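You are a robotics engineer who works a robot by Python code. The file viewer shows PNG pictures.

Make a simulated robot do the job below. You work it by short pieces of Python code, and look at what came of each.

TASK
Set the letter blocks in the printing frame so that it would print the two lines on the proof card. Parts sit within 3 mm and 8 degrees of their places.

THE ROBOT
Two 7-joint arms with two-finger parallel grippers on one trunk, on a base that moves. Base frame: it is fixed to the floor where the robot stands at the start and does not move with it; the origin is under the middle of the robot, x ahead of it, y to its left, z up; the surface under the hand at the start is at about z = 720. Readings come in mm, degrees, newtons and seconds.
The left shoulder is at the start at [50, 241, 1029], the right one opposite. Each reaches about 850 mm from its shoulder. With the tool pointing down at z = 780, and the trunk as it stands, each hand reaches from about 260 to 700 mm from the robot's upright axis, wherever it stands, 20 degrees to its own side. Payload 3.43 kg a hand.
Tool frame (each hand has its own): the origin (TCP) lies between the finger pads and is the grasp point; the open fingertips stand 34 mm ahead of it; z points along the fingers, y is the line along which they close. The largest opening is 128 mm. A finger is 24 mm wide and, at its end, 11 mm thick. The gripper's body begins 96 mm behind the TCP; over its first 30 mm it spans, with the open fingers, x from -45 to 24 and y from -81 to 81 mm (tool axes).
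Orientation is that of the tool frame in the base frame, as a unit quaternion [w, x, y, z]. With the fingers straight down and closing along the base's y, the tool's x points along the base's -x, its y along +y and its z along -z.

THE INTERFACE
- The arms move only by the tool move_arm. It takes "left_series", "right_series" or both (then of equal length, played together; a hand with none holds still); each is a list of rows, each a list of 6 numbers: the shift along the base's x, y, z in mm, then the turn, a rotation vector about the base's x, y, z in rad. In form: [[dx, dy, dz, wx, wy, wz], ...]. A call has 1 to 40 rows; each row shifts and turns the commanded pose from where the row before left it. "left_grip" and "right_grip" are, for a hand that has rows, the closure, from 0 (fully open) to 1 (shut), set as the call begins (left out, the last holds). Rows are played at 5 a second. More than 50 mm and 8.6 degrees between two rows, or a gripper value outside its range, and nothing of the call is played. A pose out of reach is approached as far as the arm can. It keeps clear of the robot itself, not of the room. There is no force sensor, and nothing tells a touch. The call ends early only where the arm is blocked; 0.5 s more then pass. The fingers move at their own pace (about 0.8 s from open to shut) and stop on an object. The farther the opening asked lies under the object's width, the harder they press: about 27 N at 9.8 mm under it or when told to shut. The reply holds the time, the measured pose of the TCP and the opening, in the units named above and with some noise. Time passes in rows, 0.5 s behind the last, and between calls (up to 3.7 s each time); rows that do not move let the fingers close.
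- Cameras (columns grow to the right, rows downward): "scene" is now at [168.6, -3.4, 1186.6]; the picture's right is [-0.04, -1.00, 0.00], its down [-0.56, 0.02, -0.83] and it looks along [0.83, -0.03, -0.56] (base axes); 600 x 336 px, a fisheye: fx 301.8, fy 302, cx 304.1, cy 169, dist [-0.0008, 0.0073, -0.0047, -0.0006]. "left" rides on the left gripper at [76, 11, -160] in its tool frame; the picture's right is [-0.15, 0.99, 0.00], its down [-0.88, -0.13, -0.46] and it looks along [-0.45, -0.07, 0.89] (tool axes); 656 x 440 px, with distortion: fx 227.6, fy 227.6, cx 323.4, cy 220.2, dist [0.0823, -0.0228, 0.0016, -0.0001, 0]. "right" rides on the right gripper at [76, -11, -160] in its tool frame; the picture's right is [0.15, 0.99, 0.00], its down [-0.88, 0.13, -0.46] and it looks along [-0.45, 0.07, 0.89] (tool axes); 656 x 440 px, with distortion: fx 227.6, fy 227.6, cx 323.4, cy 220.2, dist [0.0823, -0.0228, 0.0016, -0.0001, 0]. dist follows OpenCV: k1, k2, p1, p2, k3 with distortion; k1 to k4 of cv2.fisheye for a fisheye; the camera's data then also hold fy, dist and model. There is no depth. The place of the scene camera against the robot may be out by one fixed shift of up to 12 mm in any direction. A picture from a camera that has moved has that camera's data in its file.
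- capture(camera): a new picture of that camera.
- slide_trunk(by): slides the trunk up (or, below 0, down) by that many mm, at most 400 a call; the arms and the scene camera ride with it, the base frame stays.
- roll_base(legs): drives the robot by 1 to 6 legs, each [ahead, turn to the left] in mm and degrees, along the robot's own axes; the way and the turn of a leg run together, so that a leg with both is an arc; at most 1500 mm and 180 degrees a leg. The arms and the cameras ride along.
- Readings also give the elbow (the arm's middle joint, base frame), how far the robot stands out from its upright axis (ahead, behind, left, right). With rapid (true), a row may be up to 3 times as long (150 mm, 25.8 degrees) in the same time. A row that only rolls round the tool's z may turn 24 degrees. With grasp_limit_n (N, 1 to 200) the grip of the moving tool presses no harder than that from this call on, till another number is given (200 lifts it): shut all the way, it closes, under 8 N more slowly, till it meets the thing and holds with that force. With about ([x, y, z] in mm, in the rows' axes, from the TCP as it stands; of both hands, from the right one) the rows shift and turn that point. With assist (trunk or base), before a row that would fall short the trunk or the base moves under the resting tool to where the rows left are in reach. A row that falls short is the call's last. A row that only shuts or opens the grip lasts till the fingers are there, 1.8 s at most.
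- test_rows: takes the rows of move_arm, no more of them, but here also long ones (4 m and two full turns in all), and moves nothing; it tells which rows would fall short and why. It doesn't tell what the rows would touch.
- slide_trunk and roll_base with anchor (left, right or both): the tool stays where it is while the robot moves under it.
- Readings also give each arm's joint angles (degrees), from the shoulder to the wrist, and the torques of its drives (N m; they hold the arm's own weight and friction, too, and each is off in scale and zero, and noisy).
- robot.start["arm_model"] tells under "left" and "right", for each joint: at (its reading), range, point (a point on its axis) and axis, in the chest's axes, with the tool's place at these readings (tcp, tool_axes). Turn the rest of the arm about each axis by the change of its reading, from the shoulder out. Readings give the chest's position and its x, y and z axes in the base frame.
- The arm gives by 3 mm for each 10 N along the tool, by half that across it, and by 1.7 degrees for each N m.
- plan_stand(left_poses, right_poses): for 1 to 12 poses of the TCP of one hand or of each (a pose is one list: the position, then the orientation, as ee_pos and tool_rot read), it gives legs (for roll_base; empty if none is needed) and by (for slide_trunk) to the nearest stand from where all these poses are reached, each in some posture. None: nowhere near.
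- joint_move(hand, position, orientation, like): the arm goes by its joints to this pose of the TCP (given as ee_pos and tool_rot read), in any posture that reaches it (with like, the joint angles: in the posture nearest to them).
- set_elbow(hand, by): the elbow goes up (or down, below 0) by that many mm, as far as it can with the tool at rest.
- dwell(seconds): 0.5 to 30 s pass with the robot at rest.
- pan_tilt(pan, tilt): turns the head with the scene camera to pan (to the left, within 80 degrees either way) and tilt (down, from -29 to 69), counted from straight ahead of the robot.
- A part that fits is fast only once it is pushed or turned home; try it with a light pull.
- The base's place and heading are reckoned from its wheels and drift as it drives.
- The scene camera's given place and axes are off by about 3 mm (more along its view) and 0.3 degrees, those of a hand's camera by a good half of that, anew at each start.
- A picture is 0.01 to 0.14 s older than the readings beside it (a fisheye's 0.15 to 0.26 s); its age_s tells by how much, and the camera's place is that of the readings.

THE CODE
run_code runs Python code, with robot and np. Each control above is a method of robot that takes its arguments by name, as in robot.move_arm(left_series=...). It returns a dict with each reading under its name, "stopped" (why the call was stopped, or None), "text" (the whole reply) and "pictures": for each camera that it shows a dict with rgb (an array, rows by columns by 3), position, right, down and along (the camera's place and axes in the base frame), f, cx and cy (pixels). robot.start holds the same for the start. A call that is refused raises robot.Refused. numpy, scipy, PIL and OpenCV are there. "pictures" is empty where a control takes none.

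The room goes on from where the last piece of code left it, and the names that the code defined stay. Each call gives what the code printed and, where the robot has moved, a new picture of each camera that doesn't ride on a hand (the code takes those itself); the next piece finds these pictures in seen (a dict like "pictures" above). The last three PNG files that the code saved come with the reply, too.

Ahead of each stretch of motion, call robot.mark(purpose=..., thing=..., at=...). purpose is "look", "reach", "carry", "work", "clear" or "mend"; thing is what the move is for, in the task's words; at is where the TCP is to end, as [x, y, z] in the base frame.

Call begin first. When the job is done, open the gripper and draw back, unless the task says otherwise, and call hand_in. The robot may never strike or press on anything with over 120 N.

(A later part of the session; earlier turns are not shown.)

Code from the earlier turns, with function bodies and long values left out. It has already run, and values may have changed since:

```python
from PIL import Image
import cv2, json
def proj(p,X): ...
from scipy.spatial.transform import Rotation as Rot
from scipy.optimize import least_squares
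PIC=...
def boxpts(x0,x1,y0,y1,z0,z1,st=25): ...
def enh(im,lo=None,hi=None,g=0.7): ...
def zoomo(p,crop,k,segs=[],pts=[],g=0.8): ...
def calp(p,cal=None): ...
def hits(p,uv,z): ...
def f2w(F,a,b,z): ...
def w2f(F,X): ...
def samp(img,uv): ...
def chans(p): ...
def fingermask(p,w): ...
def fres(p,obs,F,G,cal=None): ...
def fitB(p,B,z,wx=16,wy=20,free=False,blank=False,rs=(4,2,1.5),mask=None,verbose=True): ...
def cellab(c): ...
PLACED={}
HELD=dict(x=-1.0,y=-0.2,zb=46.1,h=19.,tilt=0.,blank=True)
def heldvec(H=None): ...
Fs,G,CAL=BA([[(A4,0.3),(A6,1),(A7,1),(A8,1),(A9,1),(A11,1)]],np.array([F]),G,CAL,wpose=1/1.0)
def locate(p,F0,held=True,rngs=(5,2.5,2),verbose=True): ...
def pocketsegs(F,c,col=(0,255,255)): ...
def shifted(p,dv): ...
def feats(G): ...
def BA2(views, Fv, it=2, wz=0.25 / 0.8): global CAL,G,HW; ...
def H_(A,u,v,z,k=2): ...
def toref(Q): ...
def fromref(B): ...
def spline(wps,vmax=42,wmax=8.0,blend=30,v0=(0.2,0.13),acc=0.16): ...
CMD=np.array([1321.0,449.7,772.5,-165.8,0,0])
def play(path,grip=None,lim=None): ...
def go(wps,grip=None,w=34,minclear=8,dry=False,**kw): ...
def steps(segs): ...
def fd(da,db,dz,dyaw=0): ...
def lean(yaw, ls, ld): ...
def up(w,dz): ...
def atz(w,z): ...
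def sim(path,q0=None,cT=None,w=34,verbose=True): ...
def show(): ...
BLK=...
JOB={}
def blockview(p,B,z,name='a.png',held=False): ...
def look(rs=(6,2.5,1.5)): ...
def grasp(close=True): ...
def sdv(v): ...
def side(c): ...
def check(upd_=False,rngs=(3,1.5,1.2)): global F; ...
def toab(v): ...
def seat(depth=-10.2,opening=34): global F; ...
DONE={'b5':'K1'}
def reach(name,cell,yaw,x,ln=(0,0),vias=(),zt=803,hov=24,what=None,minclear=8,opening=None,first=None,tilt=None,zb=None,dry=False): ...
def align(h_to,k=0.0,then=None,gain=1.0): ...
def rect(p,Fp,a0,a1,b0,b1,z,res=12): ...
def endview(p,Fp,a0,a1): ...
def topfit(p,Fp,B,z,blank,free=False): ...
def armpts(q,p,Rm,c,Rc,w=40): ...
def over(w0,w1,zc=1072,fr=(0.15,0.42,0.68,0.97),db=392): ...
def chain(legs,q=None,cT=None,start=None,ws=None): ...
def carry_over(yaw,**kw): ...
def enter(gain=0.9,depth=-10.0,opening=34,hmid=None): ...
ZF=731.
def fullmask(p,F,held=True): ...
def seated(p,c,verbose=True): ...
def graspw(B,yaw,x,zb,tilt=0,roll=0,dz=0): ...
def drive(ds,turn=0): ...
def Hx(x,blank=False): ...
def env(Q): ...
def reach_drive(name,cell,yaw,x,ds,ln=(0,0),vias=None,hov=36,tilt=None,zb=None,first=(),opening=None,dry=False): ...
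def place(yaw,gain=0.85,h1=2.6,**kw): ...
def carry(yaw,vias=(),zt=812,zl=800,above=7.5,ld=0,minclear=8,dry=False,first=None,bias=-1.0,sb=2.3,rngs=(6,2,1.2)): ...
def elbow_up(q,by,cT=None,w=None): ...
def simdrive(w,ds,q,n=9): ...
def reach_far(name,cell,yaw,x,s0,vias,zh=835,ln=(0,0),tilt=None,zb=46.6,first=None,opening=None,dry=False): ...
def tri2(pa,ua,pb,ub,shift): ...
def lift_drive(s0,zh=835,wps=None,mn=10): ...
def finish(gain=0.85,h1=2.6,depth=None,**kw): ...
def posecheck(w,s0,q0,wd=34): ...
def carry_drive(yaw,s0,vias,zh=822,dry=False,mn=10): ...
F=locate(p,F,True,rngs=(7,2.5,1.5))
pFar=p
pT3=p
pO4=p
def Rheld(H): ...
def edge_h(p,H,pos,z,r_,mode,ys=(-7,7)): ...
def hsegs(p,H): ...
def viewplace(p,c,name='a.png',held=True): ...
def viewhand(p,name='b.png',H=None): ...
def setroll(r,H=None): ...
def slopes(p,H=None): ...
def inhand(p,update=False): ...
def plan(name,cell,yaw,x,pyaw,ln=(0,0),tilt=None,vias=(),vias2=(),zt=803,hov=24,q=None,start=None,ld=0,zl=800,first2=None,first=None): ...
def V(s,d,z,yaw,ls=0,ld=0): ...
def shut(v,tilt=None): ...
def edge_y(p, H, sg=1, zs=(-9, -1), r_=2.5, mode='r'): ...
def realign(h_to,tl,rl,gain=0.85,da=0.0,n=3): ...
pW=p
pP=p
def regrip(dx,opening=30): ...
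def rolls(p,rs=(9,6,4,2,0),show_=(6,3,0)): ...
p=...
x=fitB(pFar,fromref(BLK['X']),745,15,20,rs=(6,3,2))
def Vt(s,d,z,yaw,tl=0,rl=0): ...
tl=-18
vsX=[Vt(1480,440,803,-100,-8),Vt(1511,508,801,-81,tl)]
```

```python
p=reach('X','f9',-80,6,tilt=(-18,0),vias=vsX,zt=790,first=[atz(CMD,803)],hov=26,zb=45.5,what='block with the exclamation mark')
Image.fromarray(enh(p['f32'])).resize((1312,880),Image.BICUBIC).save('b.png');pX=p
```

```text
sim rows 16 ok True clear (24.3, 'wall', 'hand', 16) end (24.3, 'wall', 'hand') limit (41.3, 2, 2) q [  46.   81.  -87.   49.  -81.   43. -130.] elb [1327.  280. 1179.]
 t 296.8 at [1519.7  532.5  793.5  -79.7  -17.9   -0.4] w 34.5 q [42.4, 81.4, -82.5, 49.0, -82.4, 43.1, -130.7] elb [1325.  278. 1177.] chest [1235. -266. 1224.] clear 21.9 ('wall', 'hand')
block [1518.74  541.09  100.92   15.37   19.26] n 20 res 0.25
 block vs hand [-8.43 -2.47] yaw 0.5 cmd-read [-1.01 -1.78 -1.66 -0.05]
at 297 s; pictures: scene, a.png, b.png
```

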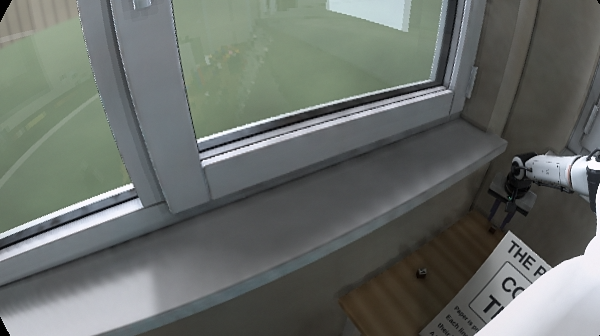

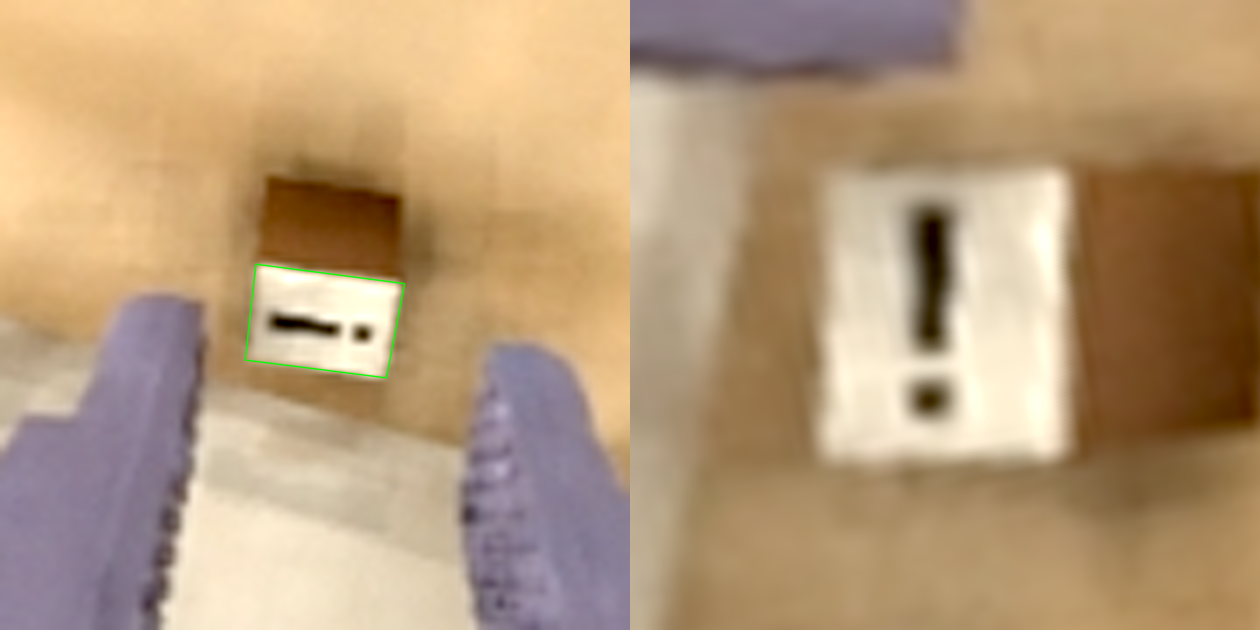

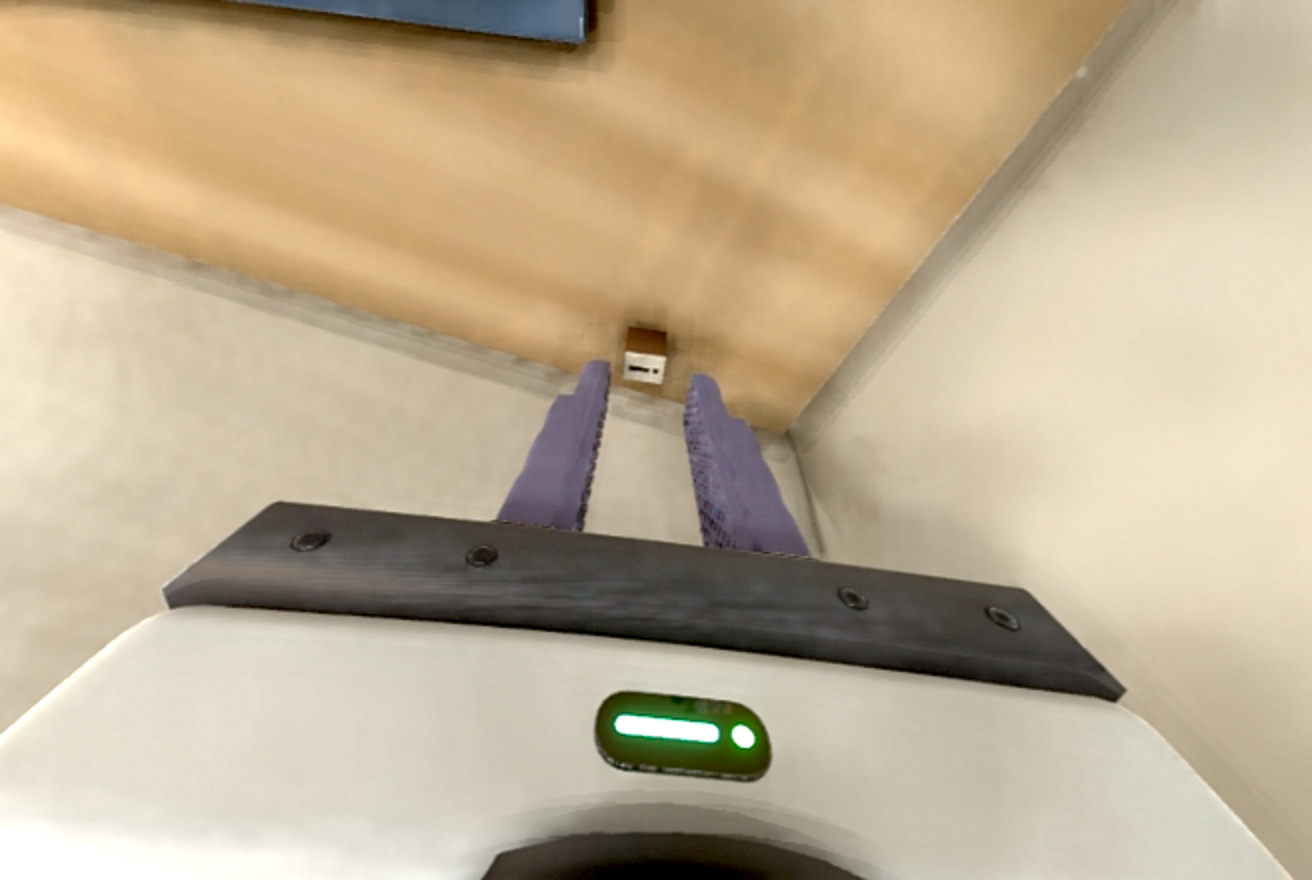

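```python
JOB['B'][1]+=0.5;JOB['zb']=46.2;ok=grasp()
```

```text
sim rows 4 ok True clear (17.2, 'wall', 'hand', 4) end (17.2, 'wall', 'hand') limit (35.4, 7, 4) q [  40.   76.  -82.   41.  -78.   41. -137.] elb [1340.  273. 1154.]
 t 297.9 at [1520.3  537.7  769.5  -79.   -18.    -0.3] w 34.5 q [39.8, 76.3, -81.9, 40.5, -77.5, 41.4, -137.0] elb [1343.  275. 1155.] chest [1235. -266. 1224.] clear 16.4 ('wall', 'hand')
block [1520.49  541.87  101.2    15.41   19.47] n 20 res 0.28
 foot in tool [13.9  -1.27 46.55]
grip t 299.6 w 19.5 None
 in hand: far top 0.40 (10) near top 1.20 (36) foot -1.80 (1) -> 1.00
 slopes near,far,foot [(0.0, 30), (0.6, 9), (-0.6, -2)]
 held {'x': np.float64(14.89645677994026), 'y': 0.0, 'zb': 46.54735039258726, 'h': 24.0, 'tilt': 18.111356129303235, 'blank': False}
at 300 s; pictures: scene, a.png, b.png
```

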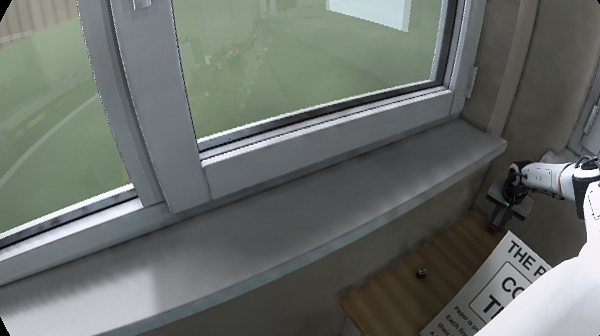

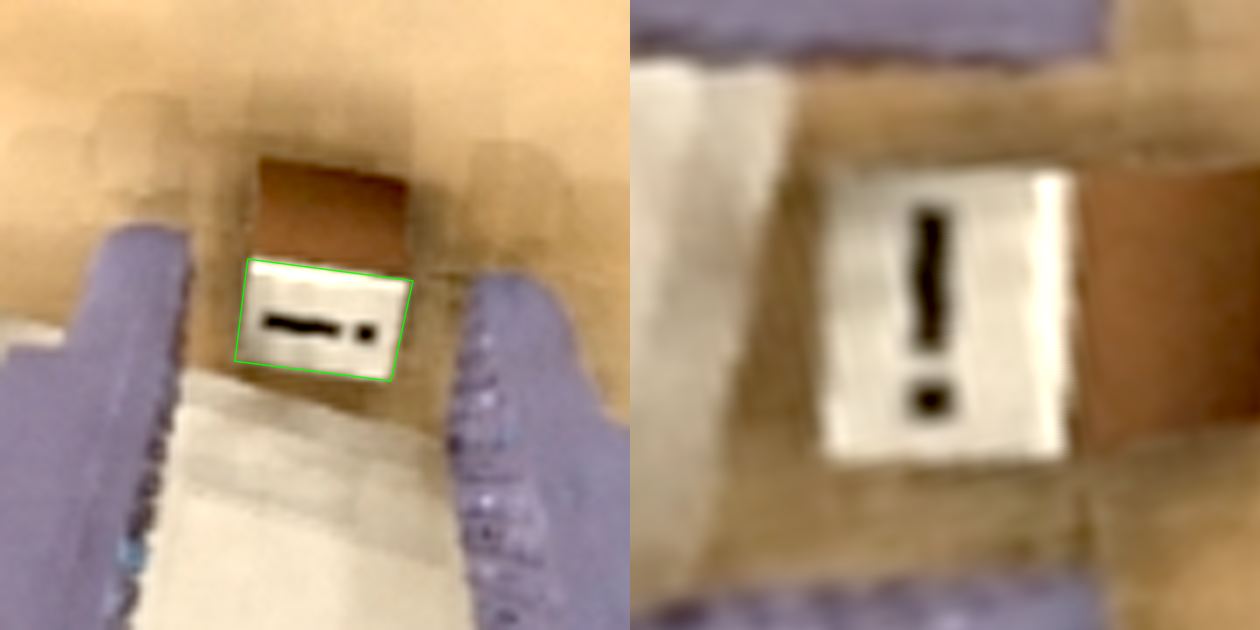

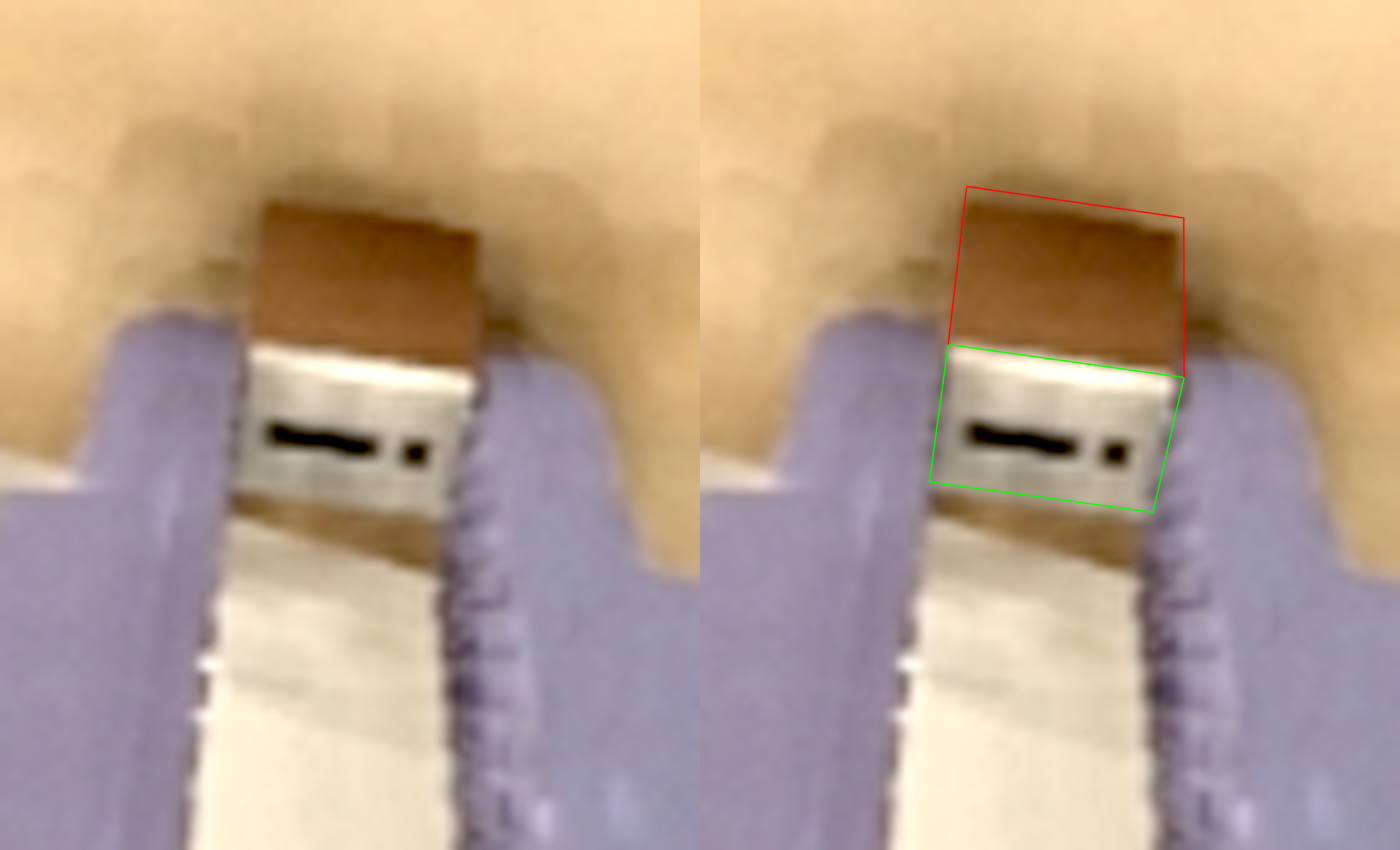

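```python
def letterx(p,H):
    q=calp(dict(p,tool=(np.zeros(3),np.eye(3))));ch=chans(p);tt=np.arange(-6.4,6.41,0.1)
    T_,L_=np.meshgrid(tt,np.linspace(-7.5,7.5,31));X=heldvec(H)+np.stack([T_,L_,np.full_like(T_,-H['h'])],-1).reshape(-1,3)@Rheld(H).T
    im=samp(ch['lum'],proj(q,X)).reshape(T_.shape);wt=np.clip(np.percentile(im,70)*0.75-im,0,None)
    return (wt*T_).sum()/wt.sum(),(wt*L_).sum()/wt.sum()
p=JOB['ph'];HELD['x']=13.3;print(letterx(p,HELD))
HELD['x']+=letterx(p,HELD)[0]*0.95;print(letterx(p,HELD),HELD, edge_h(p,HELD,7.5,0,1.8,'r+'))
HELD['lx']=letterx(p,HELD)[0]
_inhand=inhand
def inhand(p,update=False):
    H=HELD
    if 'lx' not in H: return _inhand(p,update)
    l=letterx(p,H);dx=l[0]-H['lx'];print(' letter in hand',np.round(l,2),'foot',edge_h(p,H,7.5,0,1.8,'r-'))
    if update: H['x']+=dx
    return dx
viewhand(p)
vsX2=[Vt(1510,500,803,-84,-18),Vt(1462,410,812,-128,-2),Vt(1430,390,814,-225,0),Vt(1412,386,814,-305,-2)]
f1=up(CMD,24);f1[1]-=7
carry(-346,first=[f1],vias=vsX2,above=8,sb=2.3,bias=0,dry=True)
```

```text
(np.float64(0.31989104058763634), np.float64(-1.2413486057410479))
(np.float64(0.00807510261314527), np.float64(-1.2220137786669703)) {'x': np.float64(13.603896488558256), 'y': 0.0, 'zb': 46.54735039258726, 'h': 24.0, 'tilt': 18.111356129303235, 'blank': False} (np.float64(0.30000000000000293), np.float64(8.111082503945))
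 sim rows 39 ok True clear (16.7, 'wall', 'block', 0) end (63.2, 'card', 'hand') limit (35.4, 7, 0) q [  45.  107. -109.   86.  -22.   26.   91.] elb [1222.  277. 1271.]
every row is in reach
at 300 s; pictures: scene, b.png
```

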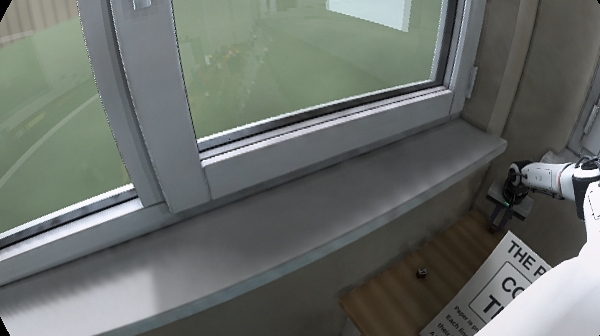

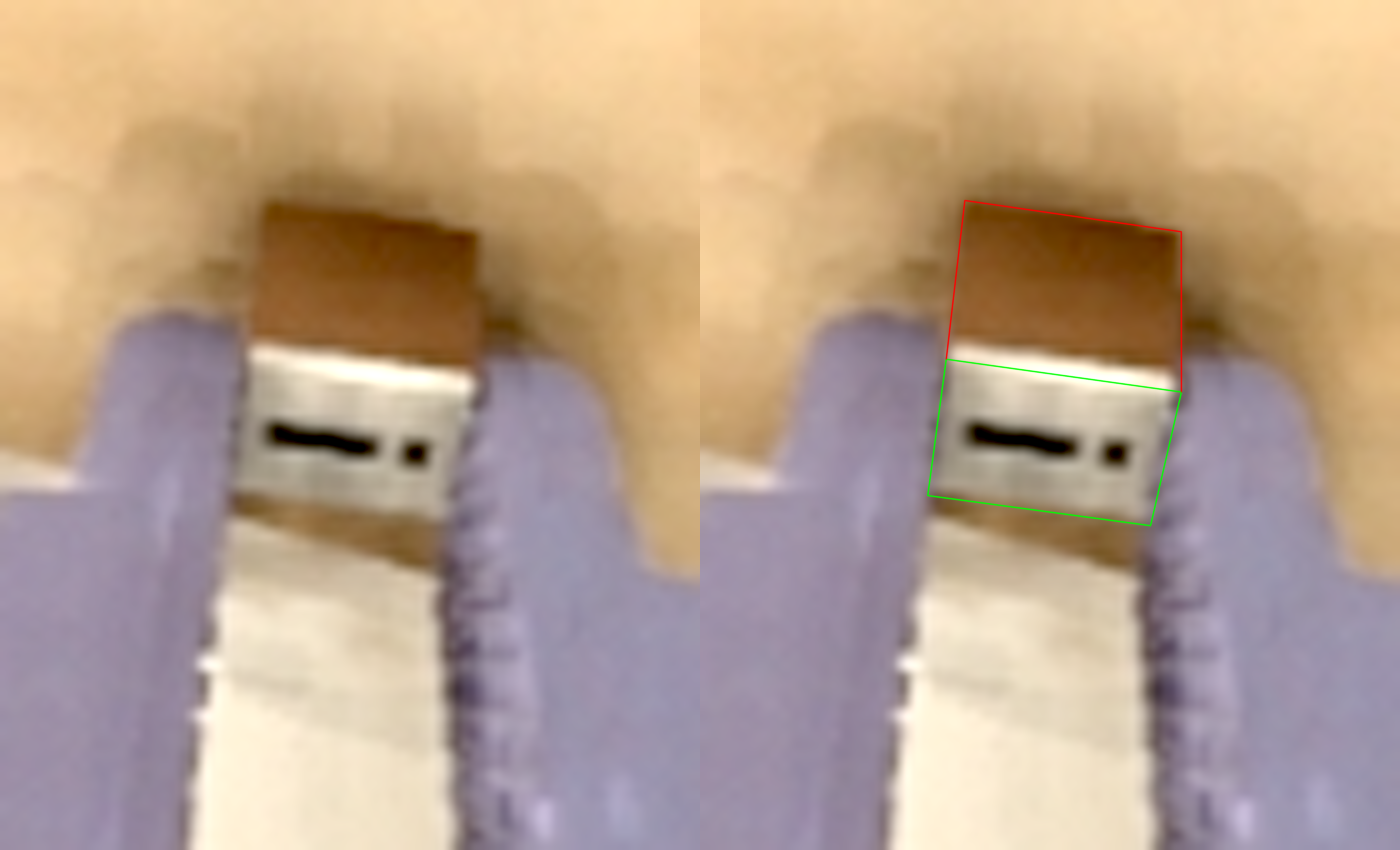

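```python
p=carry(-346,first=[f1],vias=vsX2,above=8,sb=2.3,bias=0)
q_=calp(dict(p,tool=p['tool2']))
Image.fromarray(zoomo(q_,(200,0,460,280),4,sum([pocketsegs(p['F'],c) for c in ['b0','b1','b2','b3','b11','f9']],[]),[(o[1:],(255,0,0)) for o in p['obs']],g=.65)).save('b.png')
```

```text
sim rows 39 ok True clear (16.7, 'wall', 'block', 0) end (63.2, 'card', 'hand') limit (35.4, 7, 0) q [  45.  107. -109.   86.  -22.   26.   91.] elb [1222.  277. 1271.]
 t 307.8 at [1406.7  382.4  799.4 -345.6  -18.3    0. ] w 19.5 q [48.4, 108.0, -110.3, 85.9, -26.3, 27.1, 94.0] elb [1216.  274. 1268.] chest [1235. -267. 1221.] clear 59.4 ('card', 'hand')
frame [1322.44  424.41   14.28] dz,tilts [-0.3  -0.05 -0.09] (3dof [1322.58  424.32   14.26] ) n [ 1 19] res 0.11
 letter in hand [ 0.1  -0.71] foot (np.float64(0.5000000000000031), np.float64(10.236034385914849))
 ERR a,b,h,yaw [ 6.29  2.45 10.35  0.11] cmd-read [-2.82 -2.41 -2.68 -0.12] tq [-0.32, 7.91, 4.21, -2.34, 0.06, -0.05, -0.01]
at 308 s; pictures: scene, a.png, b.png
```

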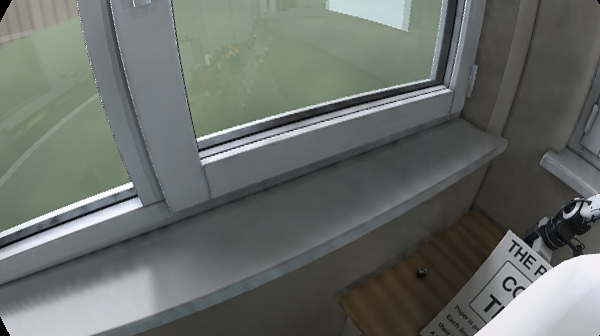

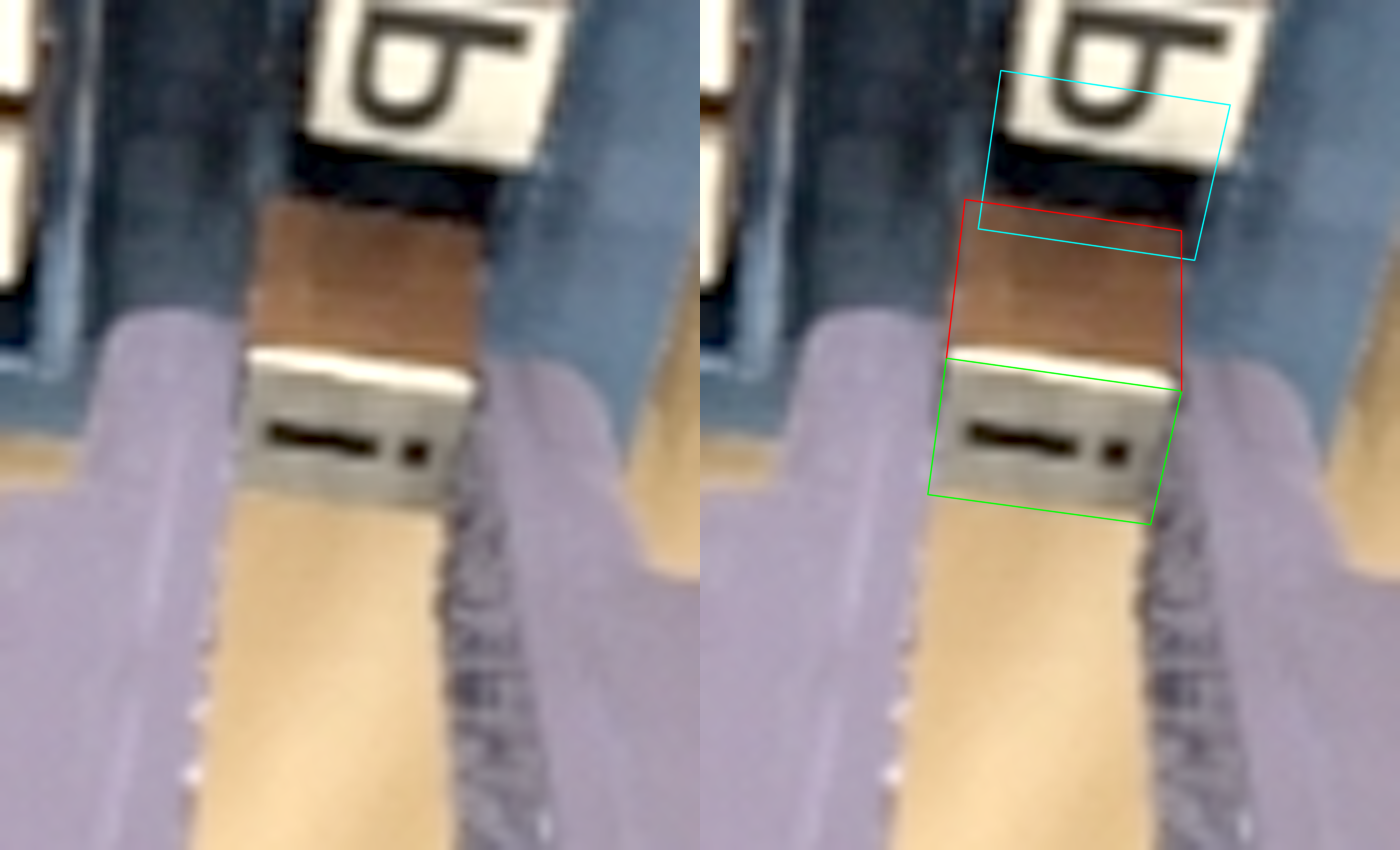

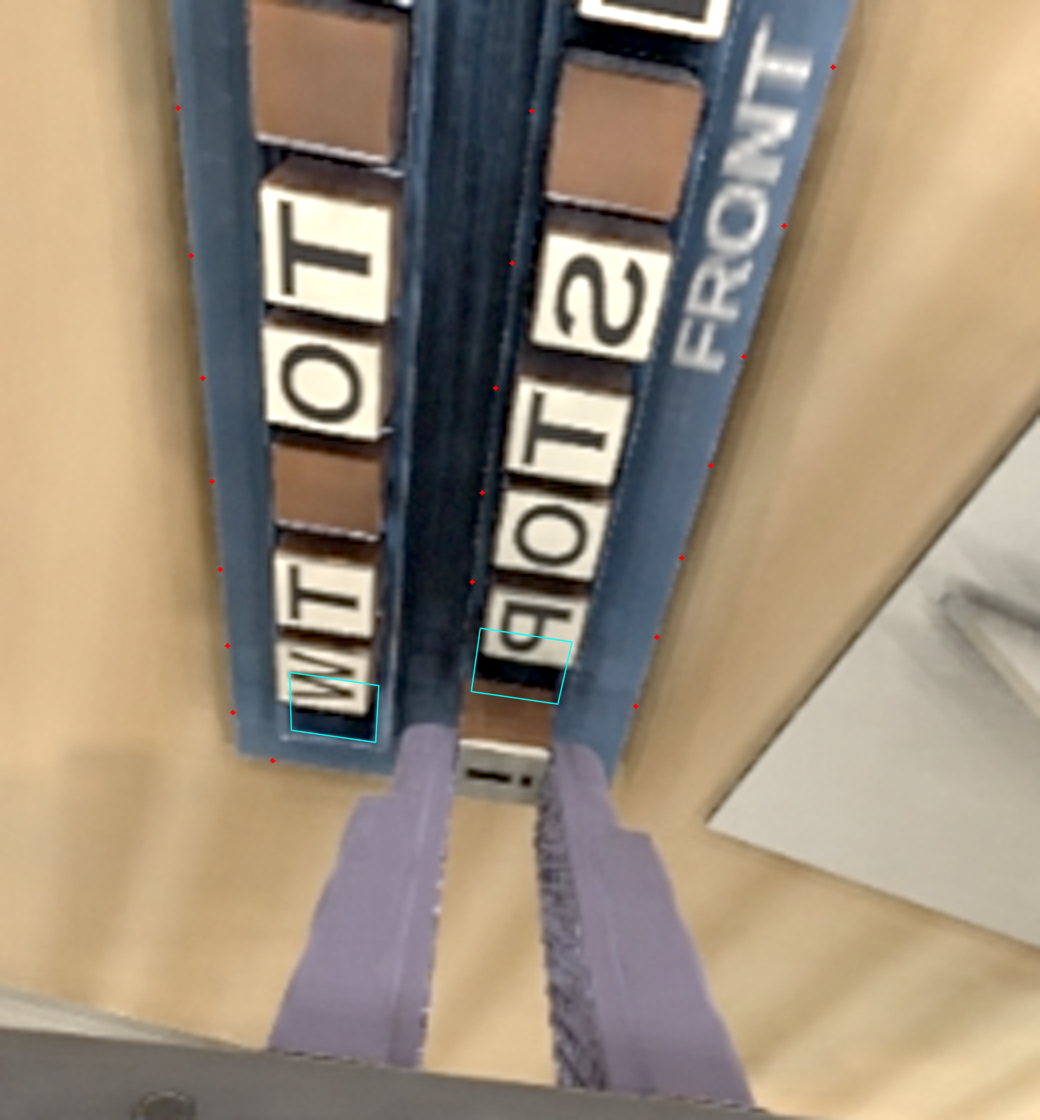

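```python
ORDER=list(PLACED.keys());print(ORDER)
def marker(p,c,h=24.,ab=None,mask=None):
    q=calp(dict(p,tool=p['tool2']));ch=chans(p);a,b=cellab(c) if ab is None else ab
    for it in range(3):
        T_,L_=np.meshgrid(np.arange(-6.6,6.61,0.2),np.arange(-8.6,8.61,0.2));uv=proj(q,f2w(p['F'],a+T_,b+L_,ZF+h).reshape(-1,3))
        if uv.min()<2 or uv[:,0].max()>653 or uv[:,1].max()>437 or ((f2w(p['F'],a,b,ZF+h)-q['position'])@q['along'])<50: return None
        if mask is not None and mask[uv[:,1].round().astype(int),uv[:,0].round().astype(int)].any(): return None
        im=samp(ch['lum'],uv).reshape(T_.shape);hi=np.percentile(im,80);wt=np.clip(hi*0.8-im,0,None)
        if wt.max()<hi*0.25: return None
        da,db=(wt*T_).sum()/wt.sum(),(wt*L_).sum()/wt.sum();ca,cb=a+da,b+db
        o=LOFF.get(DONE[c][0],(0,0));a,b=ca-o[0],cb-o[1]
    if np.hypot(a-cellab(c)[0],b-cellab(c)[1])>3.5: return None
    return proj(q,f2w(p['F'],ca,cb,ZF+h).reshape(1,3))[0],np.array([ca,cb])-cellab(c)
LOFF={'T':(0,2.6),'P':(-1.2,1.7),'E':(-0.9,0),'X':(0,1.0),'C':(-0.8,0),'U':(0,-0.6)}
def handmask(p,H=None):
    m=fingermask(p,p['st']['right_gripper_width']);
    if p['st']['right_gripper_width']<25:
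        q=calp(p);t,Rt=p['tool'];X=boxpts(-16,14,-12,12,18,51,500) if H is None else heldvec(H)+boxpts(-9,9,-11.5,11.5,-H['h']-1,1,500)@Rheld(H).T
        cv2.fillConvexPoly(m,cv2.convexHull(proj(q,t+X@Rt.T).astype(np.int32)),1)
    return m
pXh=p
full=dict(PLACED)
for pp,last in [(pT3,'b8'),(pO4,'f6'),(pW,'b9'),(pP,'b10')]:
    PLACED.clear();PLACED.update({k:full[k] for k in ORDER[:ORDER.index(last)+1]});locate(pp,[1324,423.5,14.15],False,rngs=(5,2.5,1.5));pp['upto']=last
PLACED.clear();PLACED.update(full)
for pp in PIC[pFar['id']-6:]:
    if 'F' in pp:
        fs=feats(G);print(pp['id'],pp['cur'][:4].round(),round(pp['st']['right_gripper_width']),np.bincount([fs[int(k)][1] for k in pp['obs'][:,0]],minlength=2),pp['F'].round(1))
```

```text
['b5', 'b4', 'f4', 'b6', 'b7', 'f3', 'f2', 'f1', 'f0', 'f5', 'b8', 'f6', 'f7', 'b9', 'b10', 'f8']
frame [1323.05  422.03   14.09] dz,tilts [-0.4  -0.02 -0.04] (3dof [1322.93  422.22   14.11] ) n [14 25] res 0.07
frame [1323.03  423.92   14.14] dz,tilts [ 0.66 -0.02  0.03] (3dof [1323.28  423.68   14.09] ) n [ 8 17] res 0.05
frame [1323.63  423.38   14.16] dz,tilts [-0.3   0.   -0.06] (3dof [1323.47  423.27   14.12] ) n [ 8 14] res 0.09
frame [1323.73  422.32   14.  ] dz,tilts [ 0.07 -0.01 -0.  ] (3dof [1323.78  422.28   14.02] ) n [6 7] res 0.03
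110 [1327.  402.  778. -346.] 20 [ 8 28] [1321.1  425.3   14.1]
111 [1327.  402.  778. -346.] 33 [12 32] [1321.1  425.3   14.1]
116 [1384.  437.  823. -166.] 20 [19 28] [1325.7  424.4   14.2]
117 [1384.  432.  797. -166.] 20 [11 22] [1324.4  422.7   14. ]
118 [1384.  432.  797. -166.] 20 [11 22] [1324.4  422.7   14. ]
119 [1382.  434.  792. -166.] 20 [19 26] [1324.5  423.9   14.2]
120 [1380.  433.  784. -166.] 20 [19 23] [1323.2  423.4   14.1]
121 [1381.  434.  780. -166.] 20 [19 23] [1324.1  423.9   14.2]
122 [1381.  434.  780. -166.] 34 [18 19] [1324.1  423.9   14.2]
123 [1516.  389.  794.  -60.] 34 [14 25] [1323.1  422.    14.1]
126 [1353.  396.  796. -166.] 19 [20 26] [1324.7  423.4   14.2]
127 [1353.  396.  796. -166.] 19 [20 26] [1324.7  423.4   14.2]
128 [1351.  396.  794. -166.] 19 [20 26] [1323.6  424.2   14.2]
129 [1351.  396.  784. -166.] 19 [20 23] [1323.7  423.8   14.2]
130 [1350.  396.  779. -166.] 19 [20 23] [1322.4  422.8   14.2]
131 [1350.  396.  779. -166.] 34 [20 22] [1322.4  422.9   14.2]
132 [1542.  452.  793.  -74.] 34 [ 8 17] [1323.   423.9   14.1]
136 [1369.  386.  798. -166.] 20 [10 15] [1323.6  423.5   14.2]
137 [1369.  386.  798. -166.] 20 [10 15] [1323.6  423.4   14.2]
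138 [1369.  388.  794. -166.] 20 [10 15] [1324.6  423.    14.2]
139 [1368.  388.  784. -166.] 20 [10 13] [1323.   424.4   14.3]
140 [1369.  388.  781. -166.] 20 [10 13] [1324.1  423.7   14.1]
141 [1369.  388.  781. -166.] 34 [10 12] [1324.2  423.7   14.1]
145 [1400.  428.  795. -166.] 20 [ 6 17] [1323.6  424.3   14.2]
146 [1400.  428.  795. -166.] 20 [ 7 17] [1323.6  424.3   14.1]
147 [1401.  427.  791. -166.] 20 [ 7 14] [1323.7  423.    14.2]
148 [1401.  428.  789. -166.] 20 [ 7 14] [1325.1  424.    14.1]
149 [1399.  427.  782. -166.] 20 [ 7 14] [1324.6  423.4   14.2]
150 [1401.  427.  777. -166.] 20 [ 7 14] [1325.1  423.1   14.1]
151 [1399.  427.  776. -166.] 35 [ 6 12] [1323.8  423.1   14. ]
152 [1524.  335.  793. -306.] 35 [ 8 14] [1323.6  423.4   14.2]
155 [1419.  425.  802. -166.] 20 [ 4 12] [1323.8  423.3   14.1]
156 [1419.  425.  794. -166.] 20 [ 4 12] [1324.8  423.8   14.3]
157 [1418.  424.  786. -166.] 20 [3 9] [1324.4  422.    14.1]
158 [1418.  425.  780. -166.] 20 [3 9] [1324.8  423.6   14.1]
159 [1418.  424.  779. -166.] 35 [2 7] [1323.9  423.1   14.1]
160 [1566.  351.  792.  -83.] 35 [6 7] [1323.7  422.3   14. ]
165 [1393.  387.  794. -166.] 20 [4 9] [1324.7  423.8   14.2]
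166 [1393.  387.  794. -166.] 20 [4 9] [1324.7  423.7   14.1]
167 [1390.  385.  791. -166.] 20 [4 9] [1322.4  423.3   14.1]
168 [1390.  384.  782. -166.] 20 [4 9] [1323.4  422.6   14.3]
169 [1390.  385.  780. -166.] 20 [4 9] [1323.4  424.    14.1]
170 [1391.  383.  779. -166.] 34 [4 8] [1323.9  423.5   14.3]
174 [1407.  385.  799. -346.] 20 [ 1 19] [1322.4  424.4   14.3]
at 308 s; pictures: none, as the robot has not moved
```

```python
SINCE={c:100 for c in ORDER};SINCE.update(f5=111,b8=122,f6=131,f7=141,b9=151,b10=159,f8=170)
def collect(pp,H=None):
    m=handmask(pp,H);out={}
    for c in PLACED:
        if DONE[c][0]=='K' or SINCE.get(c,pp['id'])>pp['id']: continue
        r=marker(pp,c,mask=m)
        if r is not None: out[c]=r
    pp['mk']=out;return out
def modp(p,x):
    t,Rt=p['tool'];piv=t+Rt@np.array([0,0,50.]);dR=Rot.from_rotvec(np.radians([x[4],x[5],0])).as_matrix();return dict(p,tool=(piv+dR@(t-piv)+[0,0,x[3]],dR@Rt))
def mres(pm,Fx,mk,M):
    if not mk: return np.zeros(0)
    q=calp(pm);r=[]
    for c,(uv,_) in mk.items():
        if c not in M: continue
        X=hits(q,uv[None],ZF+M[c][2]);r.append(w2f(Fx,X)[0][:2]-cellab(c)-M[c][:2])
    return np.ravel(r)
def mapBA(pics,verbose=True):
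    for pp in pics: collect(pp,HELD if pp is pXh else None)
    cs=sorted({c for pp in pics for c in pp['mk']});n=len(pics)
    x0=np.r_[np.ravel([np.r_[pp['F'],0,0,0] for pp in pics]),np.ravel([np.r_[np.mean([pp['mk'][c][1] for pp in pics if c in pp['mk']],0),24] for c in cs])]
    def res(x):
        M={c:x[6*n+3*i:6*n+3*i+3] for i,c in enumerate(cs)};r=[]
        for i,pp in enumerate(pics):
            y=x[6*i:6*i+6];pm=modp(pp,y);r+=[fres(pm,pp['obs'],y[:3],G),mres(pm,y[:3],pp['mk'],M)*1.3,[y[3]/1.0*0.15],y[4:]/0.15*0.15]
        r.append([(M[c][2]-24)*0.02 for c in cs]);return np.concatenate(r)
    so=least_squares(res,x0,loss='soft_l1',f_scale=0.2);x=so.x;M={c:x[6*n+3*i:6*n+3*i+3] for i,c in enumerate(cs)}
    cov=np.linalg.inv(so.jac.T@so.jac)*0.12**2;sg=np.sqrt(np.diag(cov))
    if verbose:
        for i,c in enumerate(cs): print(c,DONE[c],M[c].round(2),'+-',sg[6*n+3*i:6*n+3*i+3].round(2),'n',sum(c in pp['mk'] for pp in pics))
        print('median res',np.median(abs(so.fun)).round(3))
    return M,x[:6*n].reshape(n,6)
pics=[PIC[i] for i in (107,111,116,119,122,123,126,131,132,136,141,145,151,152,155,159,160,165,170,174) if 'F' in PIC[i]]
M,xs=mapBA(pics)
for pp,y in zip(pics,xs): print(pp['id'],(y[:3]-pp['F']).round(2),y[3:].round(2),list(pp['mk']))
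```

```text
b10 W [ 0.77  0.   24.64] +- [0.11 0.1  0.18] n 3
b4 T1 [-0.47  2.29 24.79] +- [0.07 0.09 0.18] n 3
b6 T2 [ 0.74  1.25 24.94] +- [0.11 0.08 0.17] n 3
b7 Of [-0.49  0.1  24.87] +- [0.09 0.07 0.15] n 5
b9 T4 [ 0.41  1.32 24.91] +- [0.1  0.13 0.18] n 2
f0 Tf [ 0.43  1.04 24.31] +- [0.67 0.24 5.06] n 2
f1 H [ 0.49  0.36 21.79] +- [0.15 0.22 4.27] n 2
f2 E [-1.74  0.38 23.48] +- [0.22 0.18 3.48] n 2
f3 Nf [ 0.31 -0.48 24.13] +- [0.49 0.17 2.84] n 2
f5 S [-0.13 -0.85 24.61] +- [0.07 0.06 0.13] n 5
f6 T3 [ 0.67  2.5  24.9 ] +- [0.09 0.07 0.17] n 4
f7 O4 [-0.29 -0.03 24.83] +- [0.09 0.07 0.14] n 4
f8 P [-0.83  1.12 25.11] +- [0.09 0.08 0.16] n 2
median res 0.062
107 [-0.02  0.09  0.  ] [-0.46 -0.44 -0.12] ['b4', 'f3', 'f2', 'f1', 'f0']
111 [-0.04  0.    0.  ] [-1.68 -0.22 -0.13] ['b4', 'f3', 'f2', 'f1', 'f0', 'f5']
116 [ 0.04 -0.04  0.01] [-0.2   0.12 -0.01] []
119 [0.01 0.01 0.01] [-0.59  0.02 -0.03] []
122 [-0.01 -0.05 -0.03] [-1.44  0.08  0.08] ['b6', 'b7']
123 [0.13 0.04 0.08] [-0.88 -0.27 -0.09] ['b4', 'b6', 'b7', 'f5']
126 [ 0.01 -0.03 -0.01] [-1.13  0.12  0.  ] []
131 [-0.   -0.01 -0.01] [-0.42  0.11 -0.  ] ['f5', 'f6']
132 [-0.04  0.09  0.03] [ 0.85 -0.08 -0.  ] ['b7']
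136 [ 0.02 -0.08 -0.01] [-0.95  0.04  0.01] []
141 [-0.02 -0.   -0.06] [-0.12  0.07  0.18] ['f5', 'f6', 'f7']
145 [ 0.01 -0.    0.  ] [-0.59  0.01  0.05] []
151 [0.03 0.06 0.03] [-0.64 -0.01 -0.01] ['b7']
152 [0.02 0.05 0.01] [-0.2  -0.01 -0.17] []
155 [0.11 0.09 0.05] [-0.91  0.06 -0.05] []
159 [ 0.15 -0.09 -0.04] [-0.93  0.    0.01] ['b9', 'b10']
160 [-0.02  0.08  0.02] [ 0.1  -0.04 -0.01] ['f7']
165 [-0.12 -0.25 -0.09] [-0.51  0.12  0.14] ['b10']
170 [-0.   -0.3  -0.12] [-1.28  0.    0.03] ['f6', 'f7', 'f8']
174 [-0.18  0.11 -0.02] [-0.59 -0.24 -0.13] ['b6', 'b7', 'f5', 'f6', 'f7', 'b9', 'b10', 'f8']
at 308 s; pictures: none, as the robot has not moved
```

```python
MK={c:(v if c not in('f0','f1','f2','f3') else None) for c,v in M.items()};MK={c:v for c,v in MK.items() if v is not None}
_locate=locate
def locate(p,F0,held=True,rngs=(5,2.5,2),verbose=True):
    F_=_locate(p,F0,held,rngs,False);m=handmask(p,HELD if held and HELD else None);mk={}
    for c in MK:
        r=marker(p,c,mask=m)
        if r is not None: mk[c]=r
    obs=p['obs'];so=least_squares(lambda x:np.r_[fres(modp(p,x),obs,x[:3],G),mres(modp(p,x),x[:3],mk,MK)*1.3,(x[3]+0.6)/0.7*0.2,x[4:]/0.15*0.2],np.r_[F_,0,0,0],loss='soft_l1',f_scale=0.22)
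    x=so.x;p['F']=x[:3];p['tool2']=modp(p,x)['tool'];fs=feats(G)
    if verbose: print('frame',x[:3].round(2),'dz,tilts',x[3:].round(2),'n',np.bincount([fs[int(k)][1] for k in obs[:,0]],minlength=2),'marks',len(mk),'res',np.median(abs(so.fun)).round(2))
    return x[:3]
HELD['x']+=0.25;HELD['lx']=letterx(JOB['p'],HELD)[0];p=check(True)
p=align(6.0,gain=0.8)
```

```text
frame [1322.27  424.5    14.24] dz,tilts [-0.57 -0.21 -0.1 ] n [ 1 19] marks 8 res 0.07
 letter in hand [-0.31 -0.73] foot (np.float64(0.10000000000000275), np.float64(10.586949512273996))
 ERR a,b,h,yaw [ 6.23  2.35 10.02  0.14] cmd-read [-2.82 -2.41 -2.68 -0.12] tq [-0.32, 7.91, 4.21, -2.34, 0.06, -0.05, -0.01]
 letter in hand [-0.43 -0.39] foot (np.float64(1.5000000000000044), np.float64(13.704334005262266))
 ERR a,b,h,yaw [ 1.85 -0.55  5.85  0.22] cmd-read [-3.81  0.41 -3.42 -0.23] tq [0.01, 7.09, 3.95, -2.4, 0.14, -0.02, -0.03]
at 308 s; pictures: scene, a.png
```

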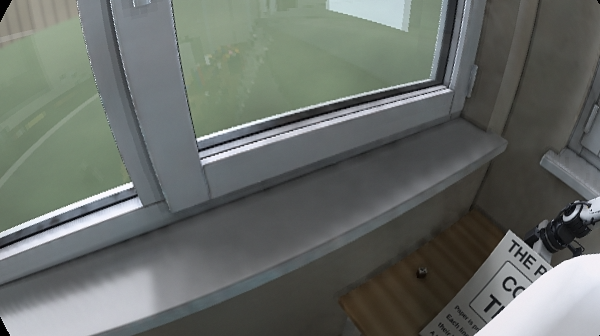

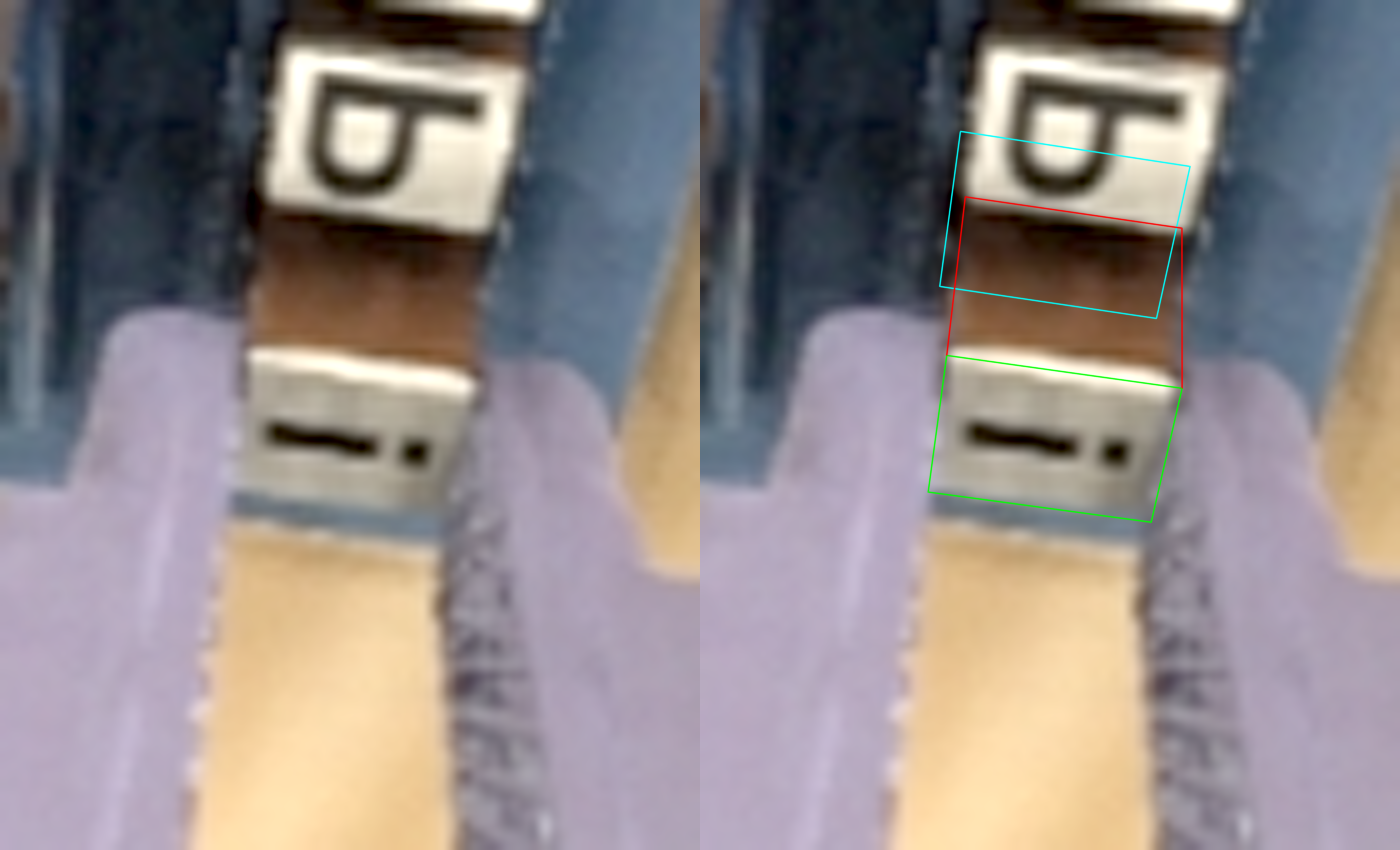

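```python
p=align(2.8,gain=0.7)
```

```text
letter in hand [-0.4  -0.47] foot (np.float64(-1.799999999999999), np.float64(10.09442279765632))
 ERR a,b,h,yaw [ 0.59 -0.78  2.5   0.19] cmd-read [-3.81  0.07 -0.96 -0.23] tq [-0.34, 7.33, 4.07, -2.35, 0.04, -0.05, 0.0]
at 309 s; pictures: scene, a.png
```

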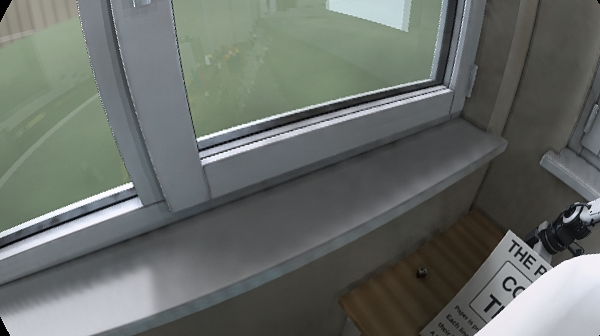

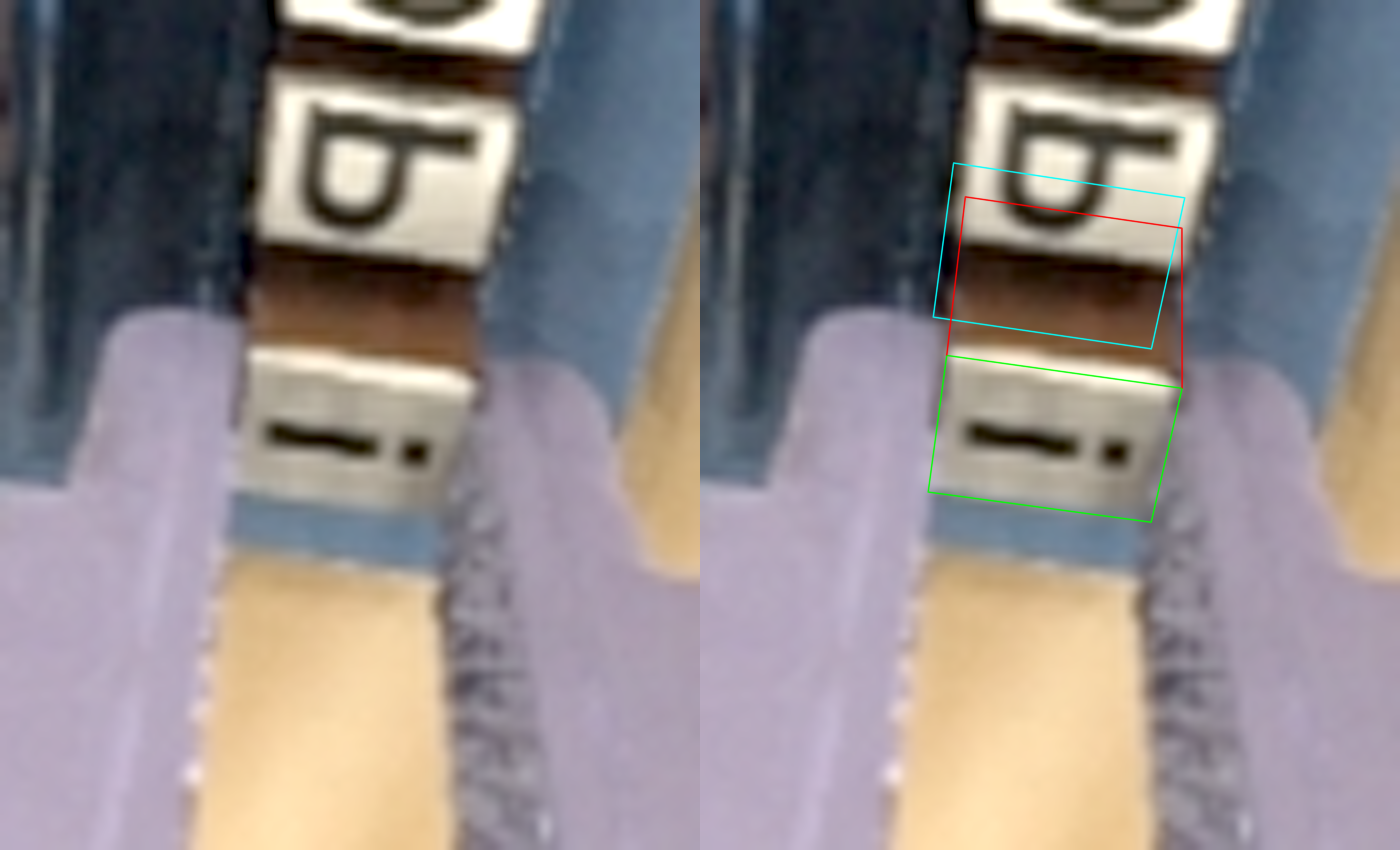

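```python
JOB['p']['err'][0]=0.1
p=enter(gain=0.7,depth=-8.6)
```

```text
letter in hand [-0.41 -0.48] foot (np.float64(1.8000000000000043), np.float64(24.20036701262193))
 ERR a,b,h,yaw [-0.16 -0.33 -3.5   0.16] cmd-read [-3.05 -0.8  -1.94 -0.25] tq [-0.43, 6.93, 3.98, -2.85, 0.02, -0.03, -0.01]
 letter in hand [-0.41 -0.48] foot (np.float64(1.8000000000000043), np.float64(24.20036701262193))
 letter in hand [-0.4  -0.64] foot (np.float64(-1.2999999999999985), np.float64(24.3941106776739))
 ERR a,b,h,yaw [ 0.33  0.23 -8.5   0.21] cmd-read [-2.4  -0.07 -2.63 -0.26] tq [-0.33, 6.96, 3.81, -2.48, 0.08, -0.05, -0.01]
grip t 311.7 w 34.3 None
 seated f9 [1.11 0.1 ] turn 1.2
at 312 s; pictures: scene, a.png
```

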